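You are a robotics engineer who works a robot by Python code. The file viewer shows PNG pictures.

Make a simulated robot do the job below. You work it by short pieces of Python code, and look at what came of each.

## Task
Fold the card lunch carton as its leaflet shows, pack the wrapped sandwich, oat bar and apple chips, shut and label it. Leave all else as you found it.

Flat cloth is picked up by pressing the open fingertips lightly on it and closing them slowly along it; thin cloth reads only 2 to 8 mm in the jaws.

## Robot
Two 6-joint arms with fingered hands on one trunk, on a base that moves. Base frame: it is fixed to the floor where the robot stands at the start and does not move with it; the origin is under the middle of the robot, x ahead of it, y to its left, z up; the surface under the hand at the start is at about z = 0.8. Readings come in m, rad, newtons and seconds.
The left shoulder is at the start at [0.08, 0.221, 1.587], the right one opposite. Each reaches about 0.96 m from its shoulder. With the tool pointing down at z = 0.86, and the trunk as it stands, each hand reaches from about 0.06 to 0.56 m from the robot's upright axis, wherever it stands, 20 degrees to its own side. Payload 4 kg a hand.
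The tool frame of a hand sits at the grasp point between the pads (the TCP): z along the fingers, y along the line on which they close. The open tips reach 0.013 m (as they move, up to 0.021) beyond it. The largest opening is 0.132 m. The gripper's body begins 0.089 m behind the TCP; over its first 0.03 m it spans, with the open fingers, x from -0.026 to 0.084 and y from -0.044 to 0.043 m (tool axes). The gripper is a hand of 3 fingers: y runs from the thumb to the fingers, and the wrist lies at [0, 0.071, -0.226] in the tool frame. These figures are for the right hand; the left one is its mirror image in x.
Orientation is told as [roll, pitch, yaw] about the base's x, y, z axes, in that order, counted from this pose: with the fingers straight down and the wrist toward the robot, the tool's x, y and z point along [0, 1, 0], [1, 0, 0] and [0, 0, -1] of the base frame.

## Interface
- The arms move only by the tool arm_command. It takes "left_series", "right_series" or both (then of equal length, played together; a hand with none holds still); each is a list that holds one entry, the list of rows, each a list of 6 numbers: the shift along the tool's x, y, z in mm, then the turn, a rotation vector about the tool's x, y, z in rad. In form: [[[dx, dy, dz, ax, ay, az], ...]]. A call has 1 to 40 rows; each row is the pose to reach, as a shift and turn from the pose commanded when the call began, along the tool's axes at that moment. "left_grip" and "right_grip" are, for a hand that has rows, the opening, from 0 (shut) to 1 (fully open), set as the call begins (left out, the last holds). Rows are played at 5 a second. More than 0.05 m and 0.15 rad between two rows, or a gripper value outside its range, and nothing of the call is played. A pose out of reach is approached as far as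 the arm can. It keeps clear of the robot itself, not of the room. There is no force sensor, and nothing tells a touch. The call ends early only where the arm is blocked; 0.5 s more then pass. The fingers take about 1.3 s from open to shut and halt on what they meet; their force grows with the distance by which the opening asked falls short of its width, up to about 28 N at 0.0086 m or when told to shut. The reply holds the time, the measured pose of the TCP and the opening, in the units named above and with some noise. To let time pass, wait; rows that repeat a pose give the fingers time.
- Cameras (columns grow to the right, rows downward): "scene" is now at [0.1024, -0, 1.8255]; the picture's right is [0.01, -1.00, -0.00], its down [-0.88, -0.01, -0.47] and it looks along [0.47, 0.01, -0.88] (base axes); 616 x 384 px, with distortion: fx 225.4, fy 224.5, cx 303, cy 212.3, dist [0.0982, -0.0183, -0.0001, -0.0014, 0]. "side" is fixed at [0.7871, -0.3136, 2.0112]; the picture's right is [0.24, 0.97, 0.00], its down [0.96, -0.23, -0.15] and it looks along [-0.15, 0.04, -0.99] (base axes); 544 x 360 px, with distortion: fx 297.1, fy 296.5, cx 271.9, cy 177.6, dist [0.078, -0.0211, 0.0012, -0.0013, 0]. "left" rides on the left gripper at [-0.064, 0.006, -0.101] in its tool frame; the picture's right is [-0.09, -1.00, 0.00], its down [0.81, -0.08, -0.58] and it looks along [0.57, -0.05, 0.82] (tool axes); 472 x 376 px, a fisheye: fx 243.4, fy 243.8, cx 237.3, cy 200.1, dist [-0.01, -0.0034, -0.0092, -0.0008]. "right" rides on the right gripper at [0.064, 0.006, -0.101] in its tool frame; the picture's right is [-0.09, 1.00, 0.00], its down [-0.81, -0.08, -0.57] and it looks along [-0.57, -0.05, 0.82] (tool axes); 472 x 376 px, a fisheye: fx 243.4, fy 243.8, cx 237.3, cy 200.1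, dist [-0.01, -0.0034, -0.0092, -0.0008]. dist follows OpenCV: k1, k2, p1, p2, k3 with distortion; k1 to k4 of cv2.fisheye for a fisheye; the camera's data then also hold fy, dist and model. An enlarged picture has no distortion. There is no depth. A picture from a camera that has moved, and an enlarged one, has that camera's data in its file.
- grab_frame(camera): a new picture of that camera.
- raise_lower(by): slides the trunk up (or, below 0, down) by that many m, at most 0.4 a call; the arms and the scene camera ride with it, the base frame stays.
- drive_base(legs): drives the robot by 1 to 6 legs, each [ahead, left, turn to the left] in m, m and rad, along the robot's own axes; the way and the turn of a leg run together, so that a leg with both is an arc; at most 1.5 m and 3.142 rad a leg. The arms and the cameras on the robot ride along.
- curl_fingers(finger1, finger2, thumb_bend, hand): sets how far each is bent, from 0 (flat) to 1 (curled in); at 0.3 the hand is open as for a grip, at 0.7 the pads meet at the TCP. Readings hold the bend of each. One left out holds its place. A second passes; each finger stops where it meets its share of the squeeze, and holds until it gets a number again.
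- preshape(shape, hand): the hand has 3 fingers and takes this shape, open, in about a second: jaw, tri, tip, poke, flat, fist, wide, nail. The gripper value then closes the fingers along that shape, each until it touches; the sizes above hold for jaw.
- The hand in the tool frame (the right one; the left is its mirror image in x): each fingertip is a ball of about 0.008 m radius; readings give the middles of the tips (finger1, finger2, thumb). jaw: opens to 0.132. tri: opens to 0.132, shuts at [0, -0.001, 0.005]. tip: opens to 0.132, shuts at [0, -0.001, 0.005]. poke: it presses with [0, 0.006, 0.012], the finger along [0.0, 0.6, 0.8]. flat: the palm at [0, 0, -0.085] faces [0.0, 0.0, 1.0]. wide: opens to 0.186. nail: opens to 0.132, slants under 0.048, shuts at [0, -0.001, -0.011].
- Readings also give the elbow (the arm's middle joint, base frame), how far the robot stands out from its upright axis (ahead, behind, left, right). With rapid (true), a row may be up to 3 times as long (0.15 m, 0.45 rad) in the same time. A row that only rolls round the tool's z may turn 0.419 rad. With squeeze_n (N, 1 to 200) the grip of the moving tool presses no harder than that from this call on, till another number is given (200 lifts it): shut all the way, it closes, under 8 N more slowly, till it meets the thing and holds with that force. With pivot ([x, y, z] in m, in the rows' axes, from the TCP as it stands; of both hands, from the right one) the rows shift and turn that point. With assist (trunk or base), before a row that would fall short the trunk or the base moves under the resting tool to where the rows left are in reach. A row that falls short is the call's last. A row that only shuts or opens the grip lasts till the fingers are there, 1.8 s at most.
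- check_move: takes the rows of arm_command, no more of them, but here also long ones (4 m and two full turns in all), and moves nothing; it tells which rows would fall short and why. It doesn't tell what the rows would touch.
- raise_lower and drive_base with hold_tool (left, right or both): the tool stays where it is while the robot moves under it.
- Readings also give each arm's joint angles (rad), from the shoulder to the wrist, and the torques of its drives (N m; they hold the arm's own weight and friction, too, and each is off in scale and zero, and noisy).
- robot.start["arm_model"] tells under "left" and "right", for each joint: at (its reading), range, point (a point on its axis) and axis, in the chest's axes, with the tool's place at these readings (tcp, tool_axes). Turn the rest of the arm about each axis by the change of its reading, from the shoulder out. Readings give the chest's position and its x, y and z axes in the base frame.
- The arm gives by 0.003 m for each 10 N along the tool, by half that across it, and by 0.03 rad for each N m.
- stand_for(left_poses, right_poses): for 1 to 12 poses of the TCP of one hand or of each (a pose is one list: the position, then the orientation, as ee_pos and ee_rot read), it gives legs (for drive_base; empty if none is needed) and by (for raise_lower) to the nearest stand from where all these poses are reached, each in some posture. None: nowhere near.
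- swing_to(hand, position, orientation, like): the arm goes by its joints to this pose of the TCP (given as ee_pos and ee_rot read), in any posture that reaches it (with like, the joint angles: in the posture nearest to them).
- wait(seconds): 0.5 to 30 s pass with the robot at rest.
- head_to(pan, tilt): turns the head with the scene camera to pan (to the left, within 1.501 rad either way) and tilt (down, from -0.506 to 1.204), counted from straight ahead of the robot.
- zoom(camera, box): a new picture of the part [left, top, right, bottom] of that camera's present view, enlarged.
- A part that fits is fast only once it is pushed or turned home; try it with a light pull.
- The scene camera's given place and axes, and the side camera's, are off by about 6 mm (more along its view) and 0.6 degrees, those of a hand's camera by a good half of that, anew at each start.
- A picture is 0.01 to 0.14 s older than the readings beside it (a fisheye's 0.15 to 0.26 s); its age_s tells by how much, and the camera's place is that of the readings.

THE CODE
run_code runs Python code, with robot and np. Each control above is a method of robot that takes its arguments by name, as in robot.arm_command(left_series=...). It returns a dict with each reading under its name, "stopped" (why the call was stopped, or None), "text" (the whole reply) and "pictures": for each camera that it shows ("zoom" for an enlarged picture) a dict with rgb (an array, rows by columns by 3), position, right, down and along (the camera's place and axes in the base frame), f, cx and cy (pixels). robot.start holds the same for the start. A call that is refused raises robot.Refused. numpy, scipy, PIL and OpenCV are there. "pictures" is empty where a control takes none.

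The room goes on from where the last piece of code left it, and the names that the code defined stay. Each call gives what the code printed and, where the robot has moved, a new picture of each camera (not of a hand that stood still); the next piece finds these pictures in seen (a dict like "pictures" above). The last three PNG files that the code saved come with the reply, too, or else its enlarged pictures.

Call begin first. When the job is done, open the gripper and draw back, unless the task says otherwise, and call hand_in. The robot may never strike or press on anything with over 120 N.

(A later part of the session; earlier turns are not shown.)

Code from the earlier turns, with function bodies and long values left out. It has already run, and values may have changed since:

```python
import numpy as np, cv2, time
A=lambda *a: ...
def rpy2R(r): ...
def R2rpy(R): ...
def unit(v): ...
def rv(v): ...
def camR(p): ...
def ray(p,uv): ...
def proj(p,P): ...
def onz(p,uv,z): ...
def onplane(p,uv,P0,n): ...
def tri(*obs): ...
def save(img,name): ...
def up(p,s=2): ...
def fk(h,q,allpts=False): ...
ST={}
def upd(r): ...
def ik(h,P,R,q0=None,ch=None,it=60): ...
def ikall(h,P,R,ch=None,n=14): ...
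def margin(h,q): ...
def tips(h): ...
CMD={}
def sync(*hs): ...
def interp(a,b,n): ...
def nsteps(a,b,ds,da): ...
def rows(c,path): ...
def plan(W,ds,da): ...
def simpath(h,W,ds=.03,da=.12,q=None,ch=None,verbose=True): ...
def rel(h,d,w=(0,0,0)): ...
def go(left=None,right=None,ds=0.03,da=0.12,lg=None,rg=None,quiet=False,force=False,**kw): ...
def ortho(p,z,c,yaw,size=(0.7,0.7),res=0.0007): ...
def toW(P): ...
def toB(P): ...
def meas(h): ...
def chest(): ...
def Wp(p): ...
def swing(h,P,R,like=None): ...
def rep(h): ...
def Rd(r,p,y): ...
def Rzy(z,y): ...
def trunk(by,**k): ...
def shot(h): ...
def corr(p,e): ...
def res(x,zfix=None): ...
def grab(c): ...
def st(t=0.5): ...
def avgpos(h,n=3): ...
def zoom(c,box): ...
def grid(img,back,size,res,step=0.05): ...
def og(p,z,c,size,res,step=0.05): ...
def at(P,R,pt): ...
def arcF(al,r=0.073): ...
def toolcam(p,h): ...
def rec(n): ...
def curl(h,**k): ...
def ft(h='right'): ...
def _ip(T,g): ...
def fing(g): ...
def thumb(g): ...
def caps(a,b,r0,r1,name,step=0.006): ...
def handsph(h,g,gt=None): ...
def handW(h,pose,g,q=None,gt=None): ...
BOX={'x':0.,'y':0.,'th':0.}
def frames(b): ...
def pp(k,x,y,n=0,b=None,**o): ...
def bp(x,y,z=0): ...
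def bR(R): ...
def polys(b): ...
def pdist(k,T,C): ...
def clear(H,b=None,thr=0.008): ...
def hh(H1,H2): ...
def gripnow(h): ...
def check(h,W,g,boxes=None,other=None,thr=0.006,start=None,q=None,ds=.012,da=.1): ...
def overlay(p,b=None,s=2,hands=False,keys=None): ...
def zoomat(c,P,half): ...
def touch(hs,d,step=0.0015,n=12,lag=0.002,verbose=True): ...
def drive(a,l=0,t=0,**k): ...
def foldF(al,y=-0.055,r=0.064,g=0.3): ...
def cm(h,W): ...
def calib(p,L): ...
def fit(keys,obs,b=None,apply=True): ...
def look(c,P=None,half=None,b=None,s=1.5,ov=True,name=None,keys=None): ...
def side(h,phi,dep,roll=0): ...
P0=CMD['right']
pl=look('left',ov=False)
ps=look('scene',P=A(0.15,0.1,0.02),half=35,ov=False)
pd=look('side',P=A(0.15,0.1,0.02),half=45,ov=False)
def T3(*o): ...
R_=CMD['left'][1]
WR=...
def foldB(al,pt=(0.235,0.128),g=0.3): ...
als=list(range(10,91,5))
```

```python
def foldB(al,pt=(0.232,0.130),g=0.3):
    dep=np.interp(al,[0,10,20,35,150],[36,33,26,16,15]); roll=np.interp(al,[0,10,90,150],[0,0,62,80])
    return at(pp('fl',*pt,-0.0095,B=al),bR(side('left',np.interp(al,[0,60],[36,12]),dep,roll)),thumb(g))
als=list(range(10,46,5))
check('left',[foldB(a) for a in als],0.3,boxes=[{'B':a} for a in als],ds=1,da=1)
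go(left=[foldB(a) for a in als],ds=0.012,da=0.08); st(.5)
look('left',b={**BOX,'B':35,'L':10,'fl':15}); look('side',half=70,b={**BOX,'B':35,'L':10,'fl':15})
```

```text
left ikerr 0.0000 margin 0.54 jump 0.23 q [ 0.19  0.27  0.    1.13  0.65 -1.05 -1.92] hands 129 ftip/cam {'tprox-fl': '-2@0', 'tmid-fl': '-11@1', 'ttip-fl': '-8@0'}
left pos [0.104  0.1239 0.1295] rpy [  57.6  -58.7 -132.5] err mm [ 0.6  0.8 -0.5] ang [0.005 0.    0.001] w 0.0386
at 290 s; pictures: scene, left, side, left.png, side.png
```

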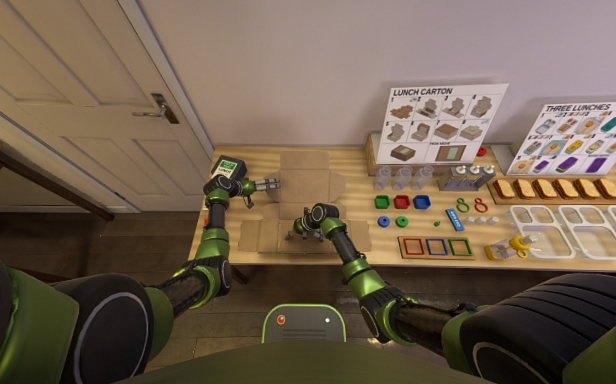

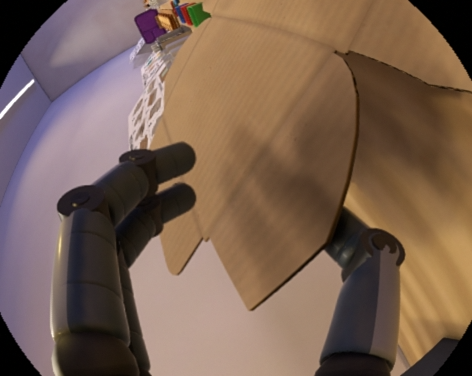

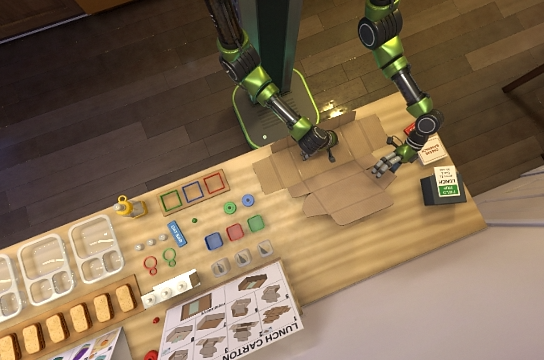

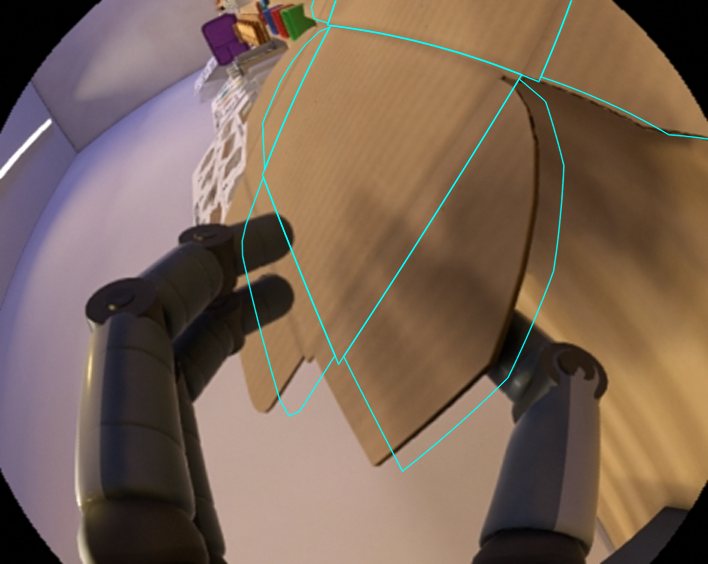

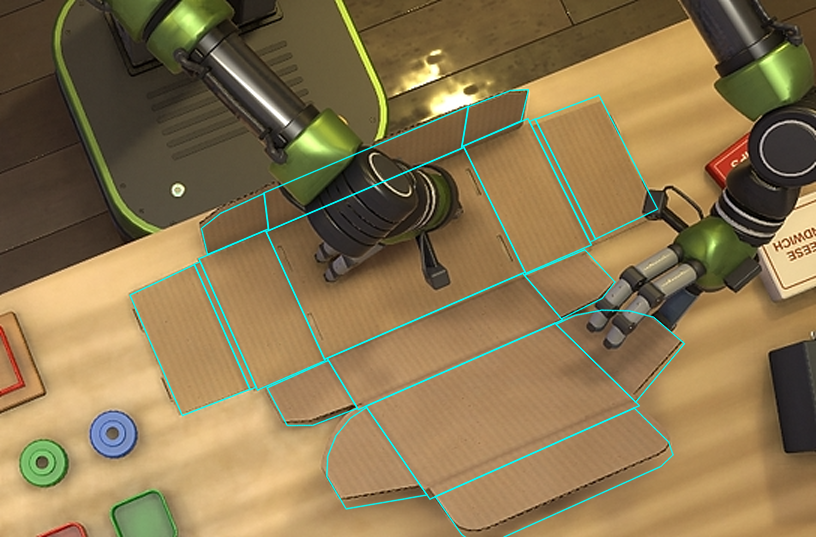

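```python
als=list(range(50,86,5))
go(left=[foldB(a,pt=(0.226,0.130)) for a in als],ds=0.012,da=0.08); st(.5)
b_={**BOX,'B':75,'L':18,'fl':15}
look('left',b=b_); look('side',half=70,b=b_)
```

```text
left pos [-0.0018  0.1228  0.1652] rpy [  71.7  -30.6 -157.3] err mm [ 1.2 -0.2  0.4] ang [0.001 0.001 0.002] w 0.0391
at 294 s; pictures: scene, left, side, left.png, side.png
```

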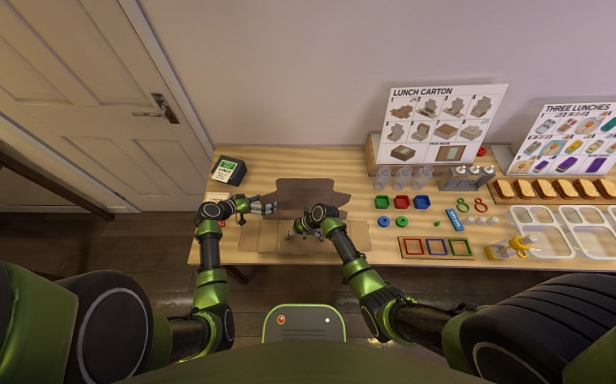

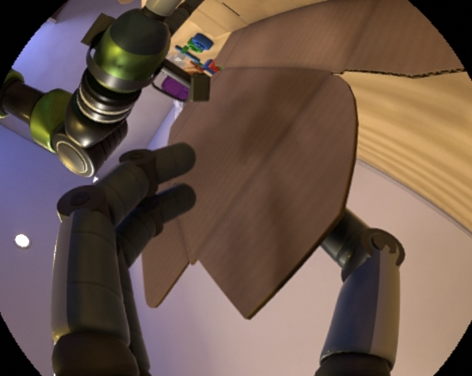

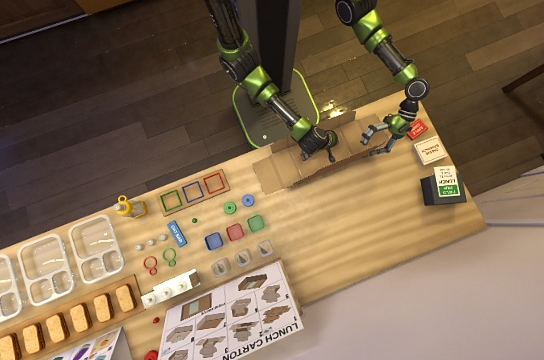

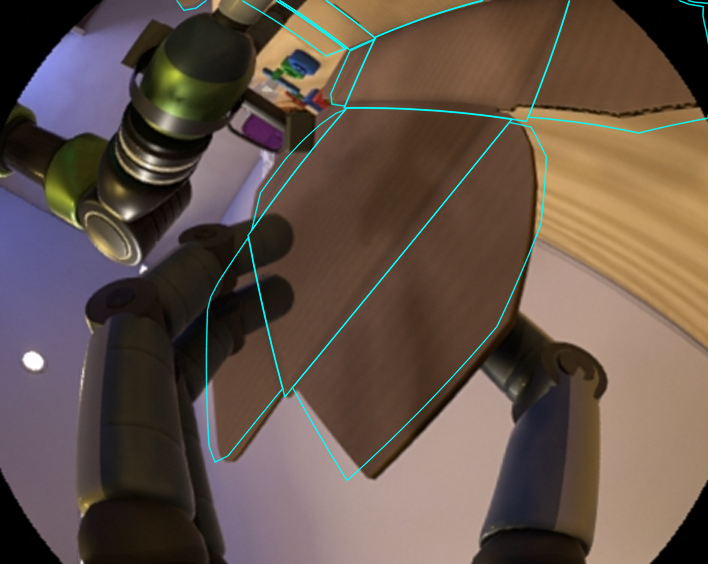

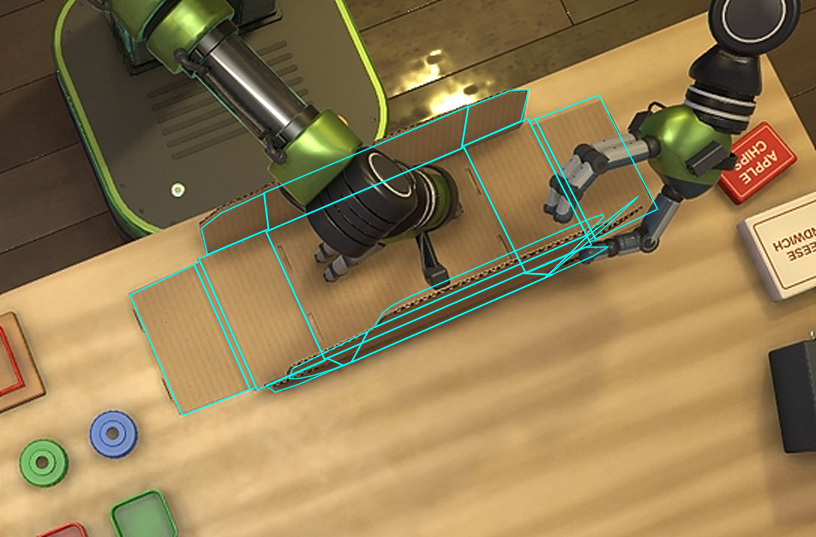

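```python
als=list(range(80,34,-5))
go(left=[foldB(a,pt=(0.226,0.130)) for a in als],ds=0.015,da=0.1); st(1)
b_={**BOX,'B':48,'L':0,'fl':0}
look('left',b=b_); look('side',half=70,b=b_)
```

```text
left pos [0.1175 0.1234 0.1066] rpy [  49.2  -65.  -118.8] err mm [-1.2 -0.1  0.4] ang [ 0.001 -0.001  0.001] w 0.0391
at 298 s; pictures: scene, left, side, left.png, side.png
```

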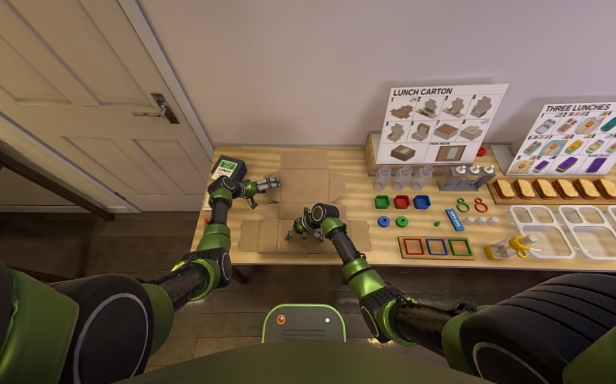

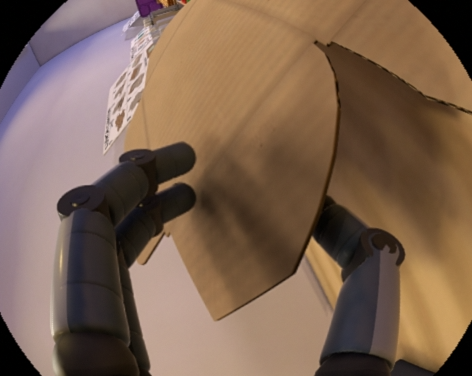

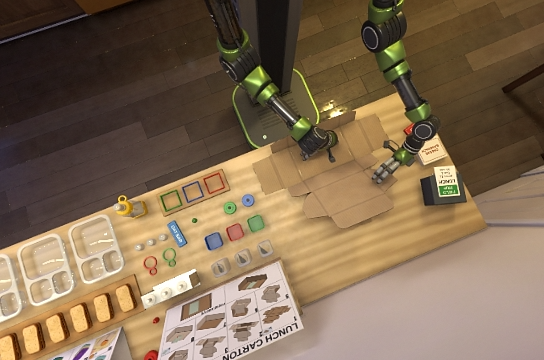

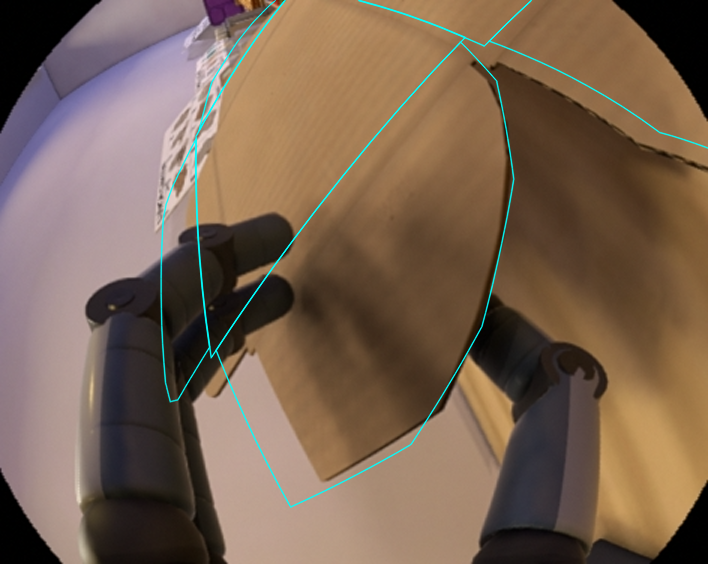

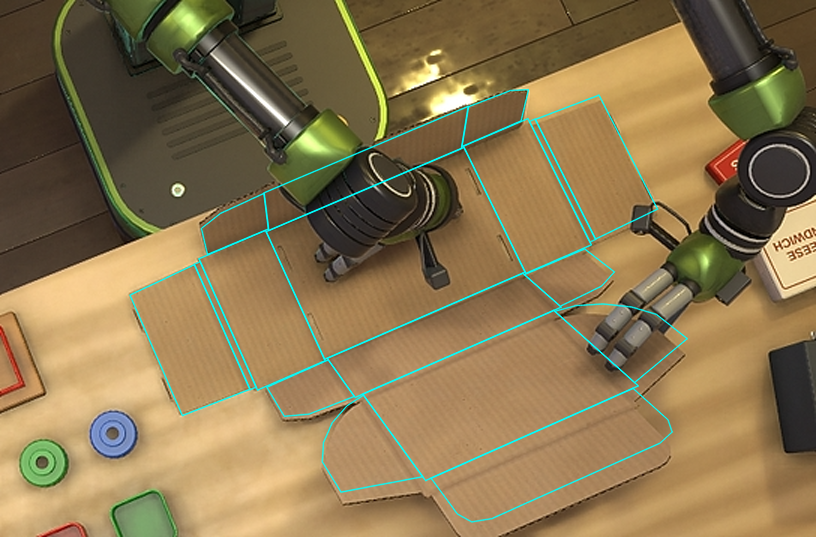

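```python
BOX.update(B=42)
HP=lambda z:(bp(-0.025,-0.24,z),bR(Rd(0,0,-90)))
WR=[(bp(-0.03,0,0.12),bR(Rd(0,0,-90))),HP(0.12),HP(0.025)]
q=check('right',WR,0.35)
for B in(90,110,132): print(B,clear(handW('right',HP(.015),.35,q),{**BOX,'B':B,'L':22},0.015))
def foldB(al,pt=(0.226,0.130),g=0.3):
    dep=np.interp(al,[0,10,20,35,90,150],[36,33,26,16,15,28]); roll=np.interp(al,[0,10,90,150],[0,0,62,78])
    return at(pp('fl',*pt,-0.0095,B=al),bR(side('left',np.interp(al,[0,60,100,150],[36,12,10,-5]),dep,roll)),thumb(g))
als=list(range(40,146,5))
check('left',[foldB(a) for a in als],0.3,boxes=[{'B':a-9,'L':min(20,a-35),'fl':min(10,a-40)} for a in als],ds=1,da=1,other=handW('right',HP(.015),.35,q))
```

```text
right ikerr 0.0000 margin 0.13 jump 0.05 q [ 0.24 -0.    0.    1.48  0.67 -1.66  1.31] hands 141 cam/ftip {'ftip-base': '5@0'}
90 {'ttip-or': np.float64(0.005071602609511107), 'ttip-sr': np.float64(0.001412012293500236), 'ftip-ir': np.float64(-2.6020852139652106e-18), 'ttip-ir': np.float64(0.0009999999999999983), 'ftip-table': np.float64(0.0019999999999999983), 'ttip-table': np.float64(0.002999999999999999)}
110 {'ttip-or': np.float64(0.005071602609511107), 'ttip-sr': np.float64(0.001412012293500236), 'ftip-ir': np.float64(-2.6020852139652106e-18), 'ttip-ir': np.float64(0.0009999999999999983), 'ftip-table': np.float64(0.0019999999999999983), 'ttip-table': np.float64(0.002999999999999999)}
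132 {'tprox-fr': np.float64(0.005280352896462962), 'tmid-fr': np.float64(0.009619556823825606), 'ttip-or': np.float64(0.005071602609511107), 'ttip-sr': np.float64(0.001412012293500236), 'ftip-ir': np.float64(-2.6020852139652106e-18), 'ttip-ir': np.float64(0.0009999999999999983), 'ftip-table': np.float64(0.0019999999999999983), 'ttip-table': np.float64(0.002999999999999999)}
left ikerr 0.0964 margin 0.00 jump 0.10 q [ 0.42 -0.25  0.    1.62  1.11 -1.18 -3.  ] hands 295 ftip/tprox {'tprox-fl': '0@1', 'tmid-fl': '-8@1', 'ttip-fl': '-9@1', 'ftip-fl': '-8@18', 'ftip-L': '0@17', 'fmid-fl': '-1@16'}
at 298 s; pictures: none, as the robot has not moved
```

```python
def foldB(al,pt=(0.226,0.130),g=0.5,r1=60,d1=22,p1=5):
    dep=np.interp(al,[35,90,150],[10,12,d1]); roll=np.interp(al,[10,80,150],[0,50,r1])
    return at(pp('fl',*pt,-0.0095,B=al),bR(side('left',np.interp(al,[0,60,100,150],[36,12,10,p1]),dep,roll)),thumb(g))
for g,r1,d1,p1 in[(.5,60,22,5),(.6,65,15,10),(.7,70,15,20),(.7,65,10,25),(.9,65,10,25)]:
    check('left',[foldB(a,g=g,r1=r1,d1=d1,p1=p1) for a in als],g,boxes=[{'B':a-9,'L':min(20,a-35),'fl':min(10,a-40)} for a in als],ds=1,da=1,other=handW('right',HP(.015),.35,q))
```

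```text
left ikerr 0.0000 margin 0.15 jump 0.13 q [ 0.4  -0.35  0.    1.74  0.96 -1.08 -2.85] hands 289 ftip/tprox {'tprox-fl': '-1@1', 'tmid-fl': '-11@1', 'ttip-fl': '-10@1', 'ftip-L': '-7@16', 'ftip-T': '-6@16', 'ftip-fl': '-1@16'}
left ikerr 0.0021 margin 0.00 jump 0.12 q [ 0.46 -0.39  0.    1.68  1.16 -1.05 -3.  ] hands 292 ftip/tprox {'tmid-fl': '-9@1', 'ttip-fl': '-9@1', 'tprox-fl': '-1@1', 'ftip-T': '-8@17', 'ftip-L': '5@17'}
left ikerr 0.0293 margin 0.00 jump 0.12 q [ 0.42 -0.49  0.    1.72  1.28 -0.84 -3.  ] hands 279 ftip/tprox {'tmid-fl': '-7@2', 'ttip-fl': '-9@1', 'tprox-fl': '-4@2', 'ftip-T': '-9@18', 'fmid-T': '-3@21'}
left ikerr 0.0018 margin 0.00 jump 0.12 q [ 0.4  -0.51  0.    1.71  1.33 -0.77 -3.  ] hands 275 ftip/tprox {'tmid-fl': '-7@2', 'ttip-fl': '-9@1', 'tprox-fl': '-4@2', 'ftip-T': '-9@17', 'fmid-T': '-6@20'}
left ikerr 0.0003 margin 0.00 jump 0.18 q [ 0.39 -0.55  0.    1.74  1.33 -0.77 -3.  ] hands 276 ftip/tprox {'ttip-fl': '-10@2', 'tmid-fl': '-10@2', 'tprox-fl': '-9@3', 'ftip-T': '-9@20', 'fmid-T': '-10@20'}
at 298 s; pictures: none, as the robot has not moved
```

```python
go(right=WR[0],quiet=True); go(right=WR[1:],rg=0.35,quiet=True); st(.5)
go(right=HP(0.008),ds=.006); print(tips('right')[:,2])
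fB=lambda a: foldB(a,g=.5,r1=62,d1=22,p1=5)
go(left=fB(36),lg=.5,quiet=True); st(.5)
go(left=[fB(a) for a in range(40,131,5)],ds=0.015,da=0.1); st(.5)
b_={**BOX,'B':120,'L':15,'fl':10}
look('left',b=b_); look('side',half=70,b=b_); look('right',b=b_)
```

```text
right pos [-0.095  -0.2441  0.0149] rpy [  0.2  -0.3 -89.2] err mm [ 1.8 -0.7  6.9] ang [-0.005 -0.004 -0.004] w 0.0459
[0.01   0.0114 0.0105]
left pos [-0.1248  0.1196  0.1437] rpy [  68.2  -29.4 -161. ] err mm [0.9 1.  0. ] ang [ 0.004 -0.002 -0.003] w 0.0648
at 310 s; pictures: scene, right, left, side, left.png, side.png, right.png
```

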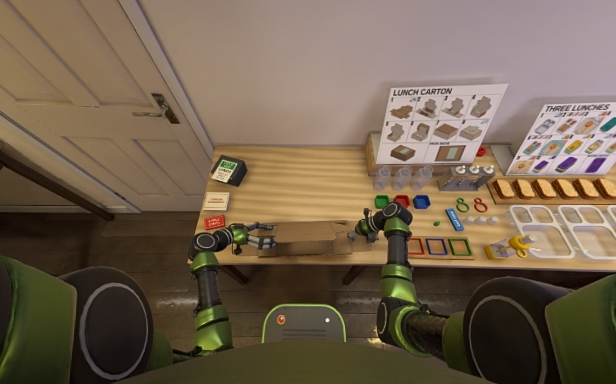

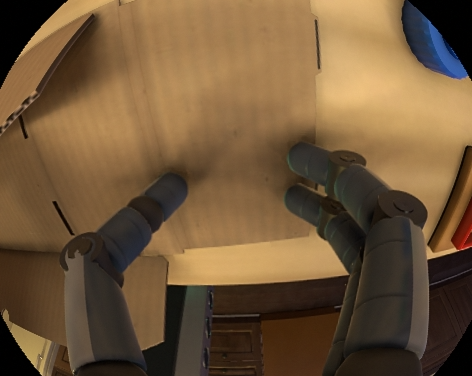

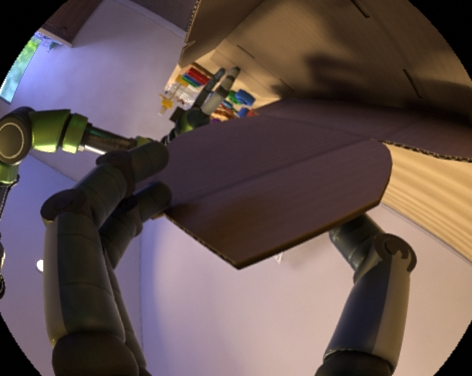

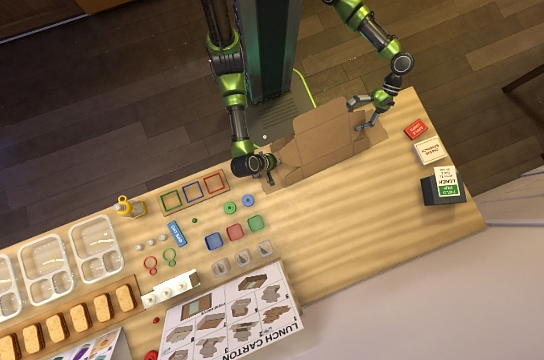

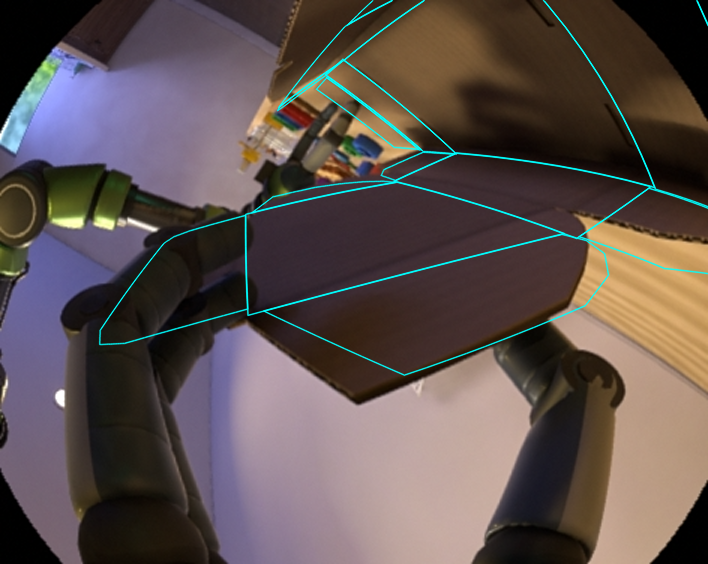

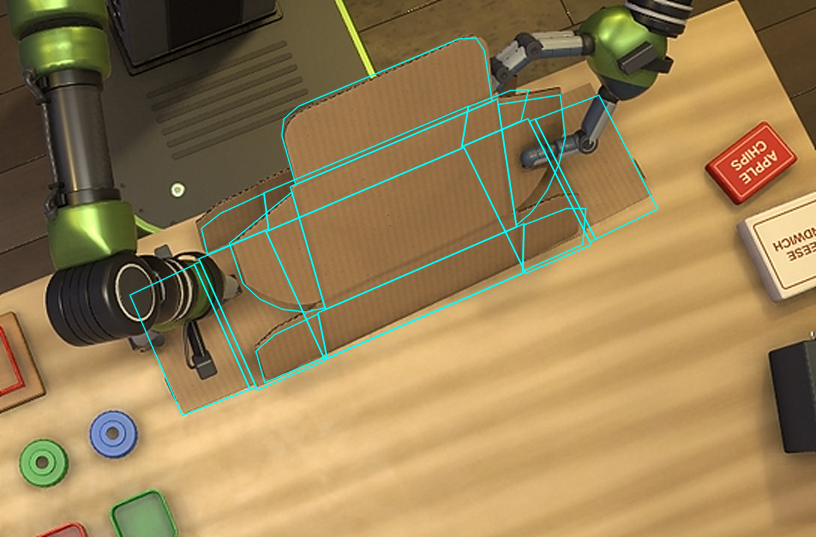

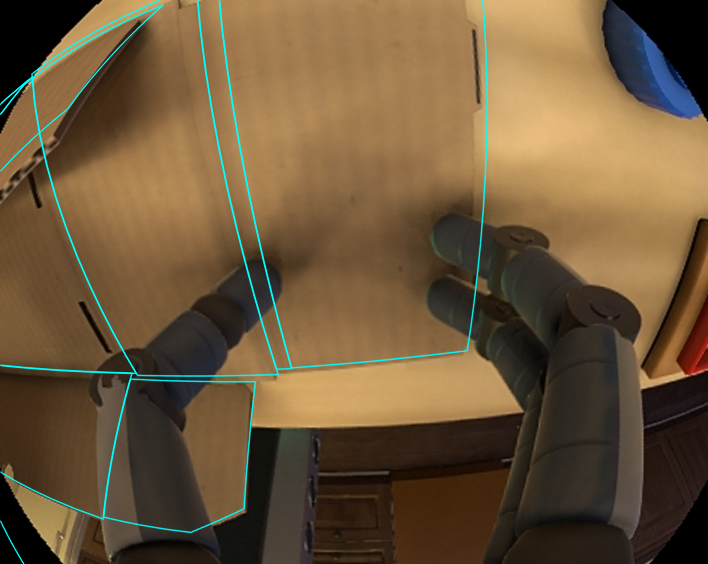

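```python
go(left=[fB(a) for a in (134,138,141)],ds=0.015,da=0.1); st(1.0)
look('side',half=70,b={**BOX,'B':130,'L':12},name='a')
go(left=[fB(a) for a in range(135,84,-5)],ds=0.015,da=0.1); st(1)
b_={**BOX,'B':92,'L':0,'fl':0}
look('left',b=b_); look('side',half=70,b=b_)
```

```text
left pos [-0.1495  0.1192  0.1242] rpy [  66.7  -27.  -161.9] err mm [-1.7  0.7  0.9] ang [ 0.003 -0.009  0.   ] w 0.0667
left pos [-0.0103  0.1201  0.1752] rpy [  74.7  -38.  -158.7] err mm [ 0.6 -0.5 -0.7] ang [ 0.004 -0.001 -0.   ] w 0.0655
at 316 s; pictures: scene, left, side, a.png, left.png, side.png
```

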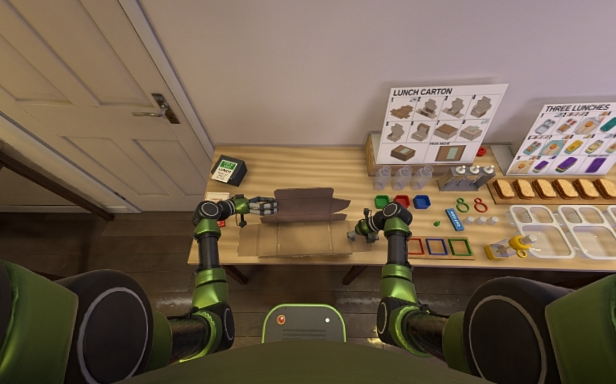

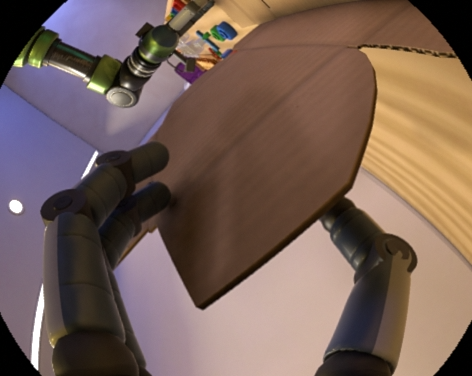

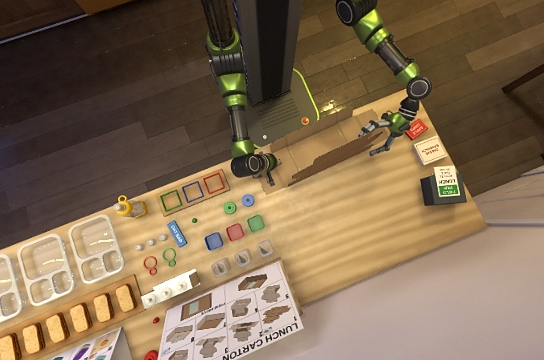

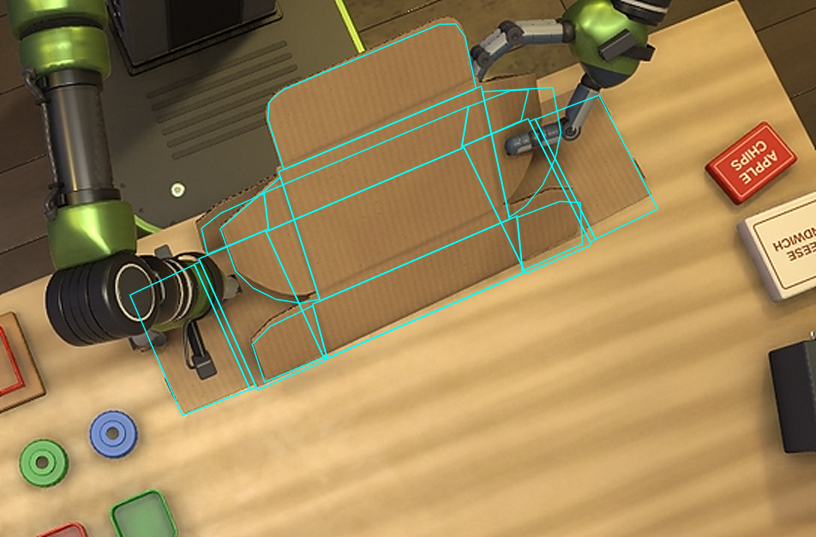

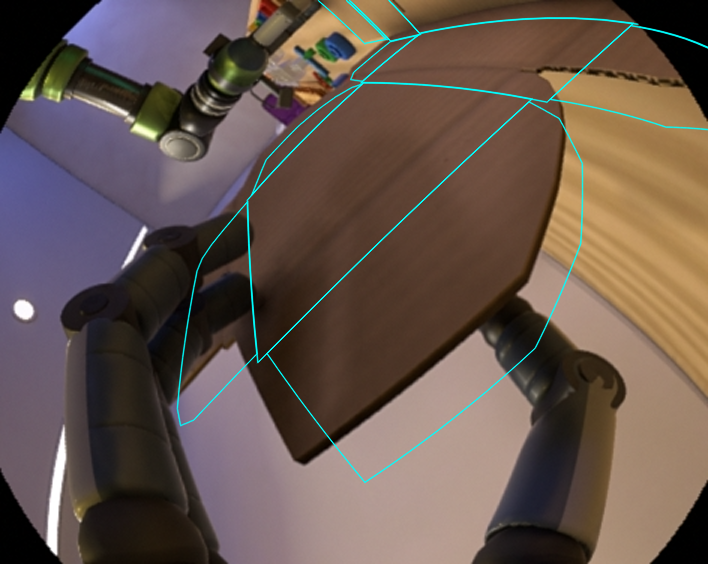

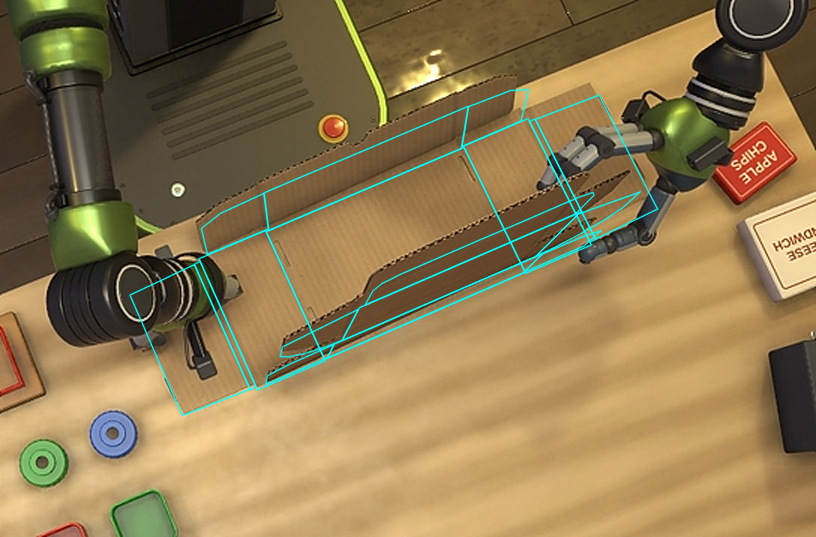

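```python
go(left=[rel('left',(-0.012,0,0)),rel('left',(-0.03,0.11,0.02))],ds=0.02); st(1)
BOX.update(B=94,L=0,th=3,x=-0.083,F=68)
pl=look('left',ov=True); pd=look('side',half=70); ps=look('scene',half=50)
```

```text
left pos [-0.0404  0.2317  0.1959] rpy [  74.8  -38.  -158.8] err mm [0.5 1.2 0. ] ang [ 0.002 -0.001 -0.001] w 0.0655
at 319 s; pictures: scene, left, side, left.png, side.png, scene.png
```

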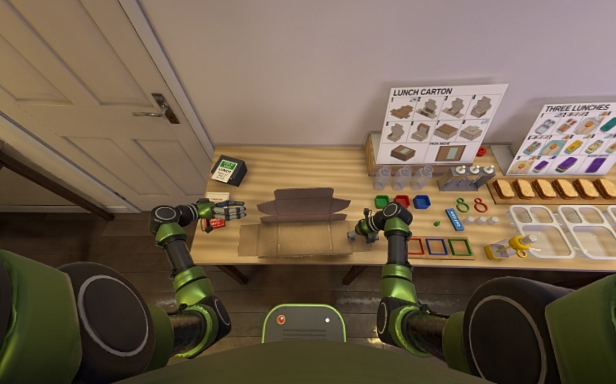

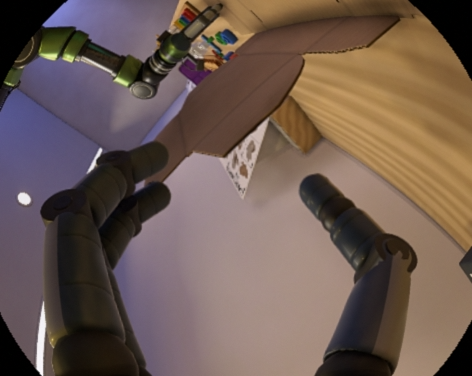

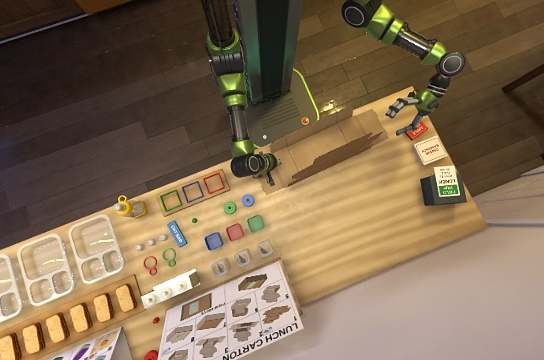

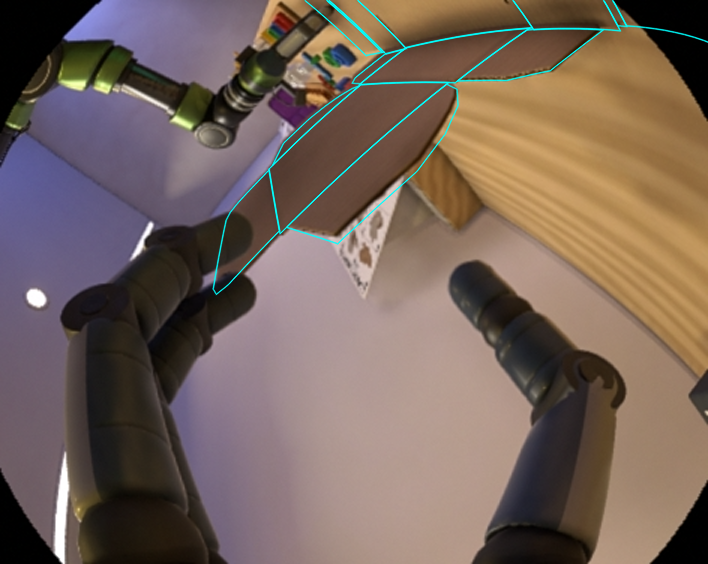

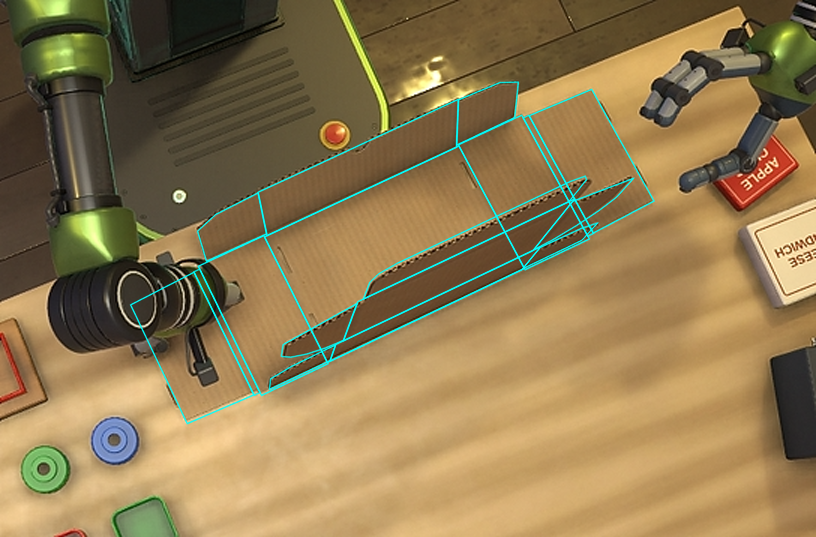

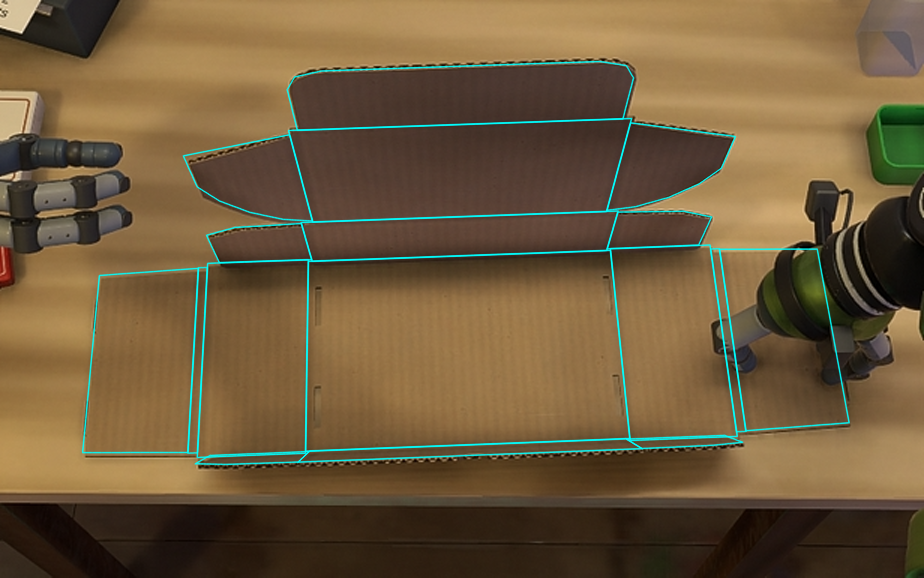

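```python
BOX.update(B=93.5,F=67,x=-0.0835,y=-0.003,th=3)
HP=lambda z:(bp(0.015,-0.208,z),bR(Rd(0,0,-90)))
go(right=rel('right',(0,0,0.03)),quiet=True)
q=check('right',[HP(0.04),HP(0.025)],0.88)
HO=handW('right',HP(.015),.88,q); print(clear(HO,{**BOX,'F':130},0.012))
def foldF(al,y=-0.03,r=0.064,g=0.3):
    pit=np.interp(al,[40,130],[-55,-28])
    return at(pp('F',-0.0765-r,y,-0.0095,F=al),bR(Rd(0,pit,0)),thumb(g))
pre=foldF(55)
WL=[(A(-0.14,0.22,0.2),Rd(0,-60,-50)),(A(-0.2,0.05,0.17),Rd(0,-55,-10)),(pre[0]-0.05*pre[1][:,2],pre[1]),pre]
ql=check('left',WL,.3,other=HO)
als=list(range(55,131,5))
check('left',[foldF(a) for a in als],0.3,boxes=[{'F':max(a,67)} for a in als],other=HO,start=pre,q=ql,ds=1,da=1)
```

```text
right ikerr 0.0000 margin 0.32 jump 0.04 q [ 0.13  0.1   0.    1.36  0.68 -1.61  1.35] hands 360 forearm/forearm {}
{'ttip-or': np.float64(0.0009999999999999966), 'ftip-ir': np.float64(-4.336808689942018e-18), 'ftip-table': np.float64(0.0019999999999999983), 'ttip-table': np.float64(0.002999999999999999)}
left ikerr 0.0000 margin 0.26 jump 0.17 q [-1.08 -0.21  0.    1.75 -0.17 -1.46  1.15] hands 77 wrist/forearm {}
left ikerr 0.0000 margin 0.22 jump 0.04 q [-0.68  0.05  0.    1.57  0.14 -1.79  0.76] hands 77 cam/palm {'ttip-F': '0@7'}
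at 320 s; pictures: scene, right, side
```

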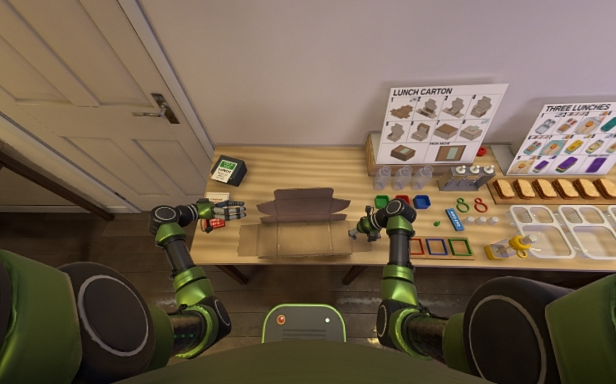

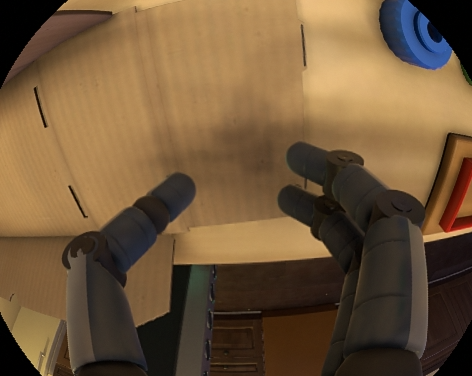

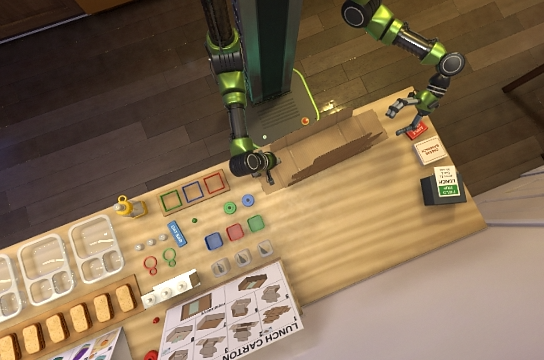

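```python
go(right=HP(0.04),rg=.88,quiet=True); st(.7); go(right=HP(0.022),quiet=True); go(right=HP(0.006),ds=.006); print(tips('right')[:,2])
go(left=WL,lg=.3)
go(left=[foldF(a) for a in range(60,129,4)]); st(1)
look('left',b={**BOX,'F':128},name='a')
go(left=[foldF(a) for a in range(122,74,-6)]); st(1)
look('left',b={**BOX,'F':90}); look('right',b={**BOX,'F':90})
```

```text
right pos [-0.0569 -0.2088  0.0128] rpy [  0.2  -0.5 -87. ] err mm [0.7 1.1 6.8] ang [-0.008 -0.004  0.   ] w 0.1148
[0.0084 0.0079 0.0086]
NOTE ["left hand out of reach, approached as far as the arm can: row 11 (row 11: the arm would meet the robot's body; short by 0.011 m and 0.052 rad)"]
STOPPED None
left pos [-0.1455  0.2085  0.1996] rpy [  0.  -59.6 -46.8] err mm [0. 0. 0.] ang [0. 0. 0.] w 0.0385
Traceback (most recent call last):
  File "code60", line 2, in <module>
    go(left=WL,lg=.3)
    ~~^^^^^^^^^^^^^^^
RuntimeError: move stopped
at 327 s; pictures: scene, right, left, side
```

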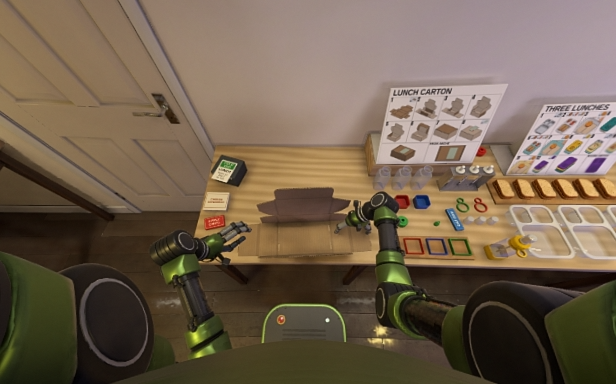

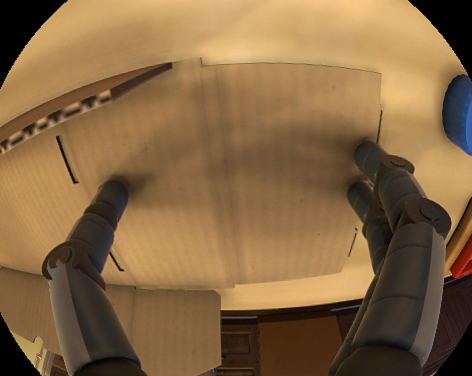

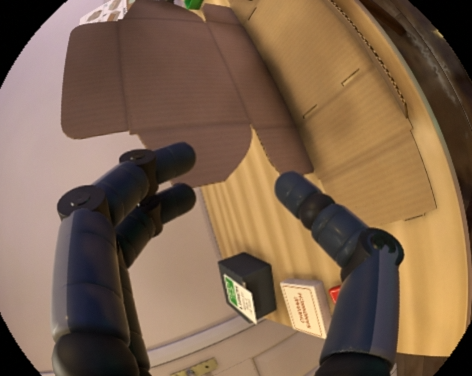

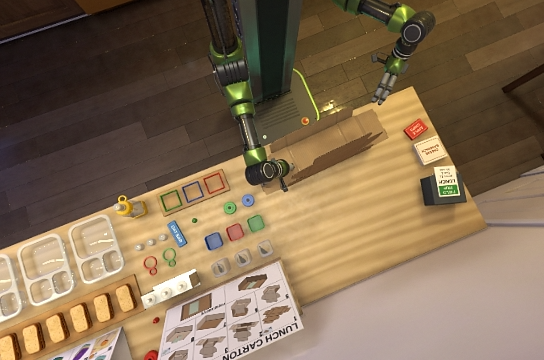

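```python
print(ST['left_joint angles'],toW(ST['left_elbow']))
def cm(h,W,verbose=True):
    W=[W] if isinstance(W,tuple) else W
    W=[(A(w[0]),w[1]) for w in W]
    if len(W)>40: W=[W[int(i)] for i in np.linspace(0,len(W)-1,40)]
    t=robot.check_move(**{h+'_series':[rows(CMD[h],W)]})['text']; ok='every row is in reach' in t
    if verbose or not ok: print(h,t.split('\n'+h+' fingertips')[0][:500])
    return ok
_go0=go
def go(left=None,right=None,**k):
    if not k.get('force'):
        for h,w in(('left',left),('right',right)):
            if w is None: continue
            w=[w] if isinstance(w,tuple) else w
            if max(np.linalg.norm(A(p[0])-CMD[h][0]) for p in w)>0.03 or len(w)>3:
                if not cm(h,w,False): raise RuntimeError('check_move refuses')
    return _go0(left,right,**k)
def foldF(al,y=-0.03,r=0.064,g=0.3):
    pit=np.interp(al,[40,130],[-45,-28])
    return at(pp('F',-0.0765-r,y,-0.0095,F=al),bR(Rd(0,pit,0)),thumb(g))
pre=foldF(55)
WL=[(A(-0.12,0.16,0.18),Rd(0,-48,-25)),(A(-0.16,0.04,0.14),Rd(0,-45,0)),(pre[0]-0.05*pre[1][:,2],pre[1]),pre]
check('left',WL,.3); cm('left',WL+[foldF(a) for a in range(60,129,4)])
```

```text
[0.501, -0.414, 0.0, 2.204, 0.335, -1.693, -1.253] [-0.5513  0.1642  0.3348]
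left ikerr 0.0000 margin 0.31 jump 0.18 q [-0.98 -0.17  0.    1.75 -0.03 -1.56  1.04] hands 83 wrist/forearm {}
left left hand would fall short: row 1, 2, 3, 4, 5, 6, 7, 8, 9, 10, 11, 12, 13, 14, 15, 16, 17, 18, 19, 20, 21, 22 (row 1: the arm would meet the robot's body; short by 0.057 m and 0.419 rad; another posture of the arm reaches the last pose; with assist the robot looks for a place from which the rows are in reach)
at 327 s; pictures: scene, side
```

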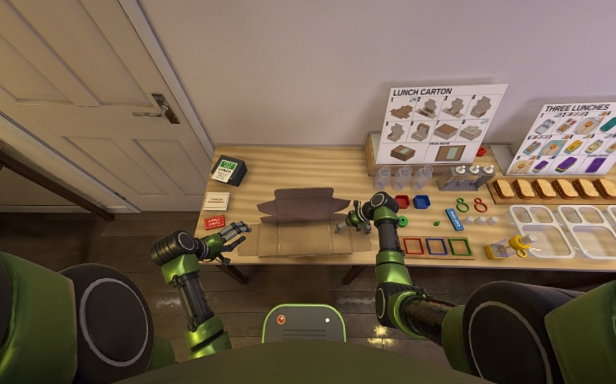

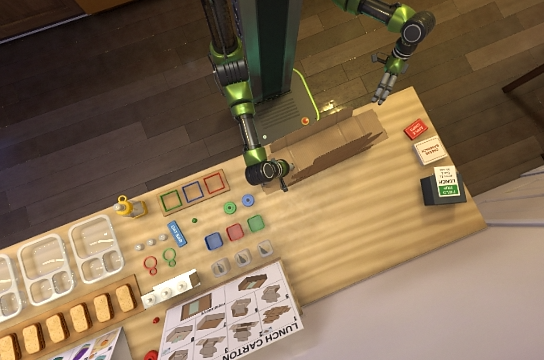

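```python
for d,w in[((0.04,0,0),(0,0,0)),((0.04,0,-0.03),(0,0,0)),((0.06,0.02,-0.02),(0,0,0)),((0,0,-0.04),(0,0,0))]:
    cm('left',rel('left',d,w))
WL=[rel('left',(0.05,0.02,-0.03)),(A(-0.10,0.19,0.16),Rd(0,-42,-15)),(A(-0.16,0.04,0.14),Rd(0,-45,0)),(pre[0]-0.05*pre[1][:,2],pre[1]),pre]
check('left',WL,.3); cm('left',WL+[foldF(a) for a in range(60,129,4)])
```

```text
left every row is in reach
left every row is in reach
left every row is in reach
left left hand would fall short: row 1 (row 1: the arm would meet the robot's body; short by 0.024 m and 0.0 rad; the last pose is in reach with the trunk moved by -0.05 m; with assist the robot looks for a place from which the rows are in reach)
left ikerr 0.0000 margin 0.22 jump 0.15 q [-0.98 -0.17  0.    1.75 -0.03 -1.56  1.04] hands 83 wrist/forearm {}
left every row is in reach
at 327 s; pictures: scene, side
```

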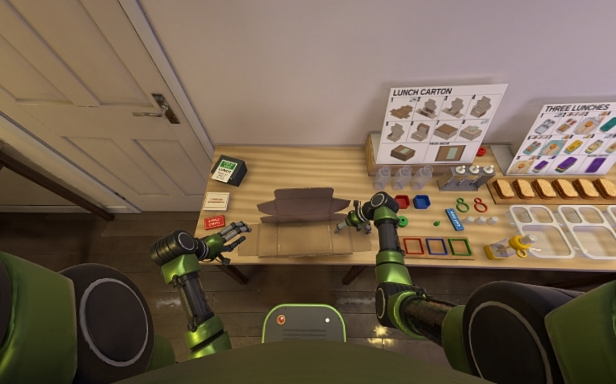

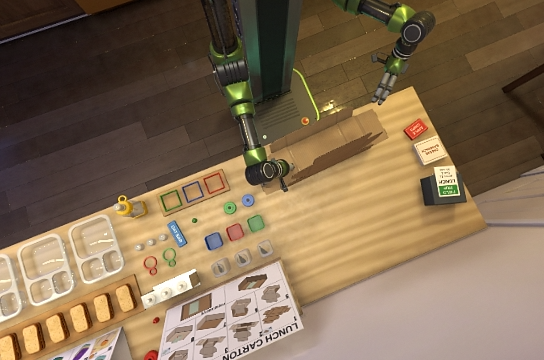

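```python
def fix(h):
    st(.5); t=CMD[h]; sync(h); go(**{h:t},quiet=True); st(.5); rep(h)
go(left=WL[:3]); fix('left')
go(left=WL[3:])
go(left=[foldF(a) for a in range(60,129,4)]); st(1)
look('left',b={**BOX,'F':128},name='a')
go(left=[foldF(a) for a in range(122,74,-6)]); st(1)
look('left',b={**BOX,'F':90}); look('right',b={**BOX,'F':90})
```

```text
left pos [-0.1615  0.0368  0.1368] rpy [  0.1 -44.9  -0.1] err mm [-1.5 -3.2 -3.2] ang [ 0.001  0.002 -0.001] w 0.0385
left pos [-0.1594  0.0408  0.1396] rpy [ -0.1 -44.8  -0.2] err mm [ 0.6  0.8 -0.4] ang [-0.001  0.003 -0.005] w 0.0385
left pos [-0.1826 -0.0355  0.0716] rpy [  0.3 -42.3   2.6] err mm [1.5 2.8 1.3] ang [ 0.005 -0.002 -0.003] w 0.0385
left pos [-0.1032 -0.033   0.0767] rpy [  0.  -28.1   3. ] err mm [-0.2  1.1  2.2] ang [-0.     0.005 -0.   ] w 0.0385
left pos [-0.1562 -0.0348  0.0842] rpy [ -0.1 -37.4   3.3] err mm [2.2 2.2 1.1] ang [-0.002  0.001  0.004] w 0.0395
at 342 s; pictures: scene, left, side, a.png, left.png, right.png
```

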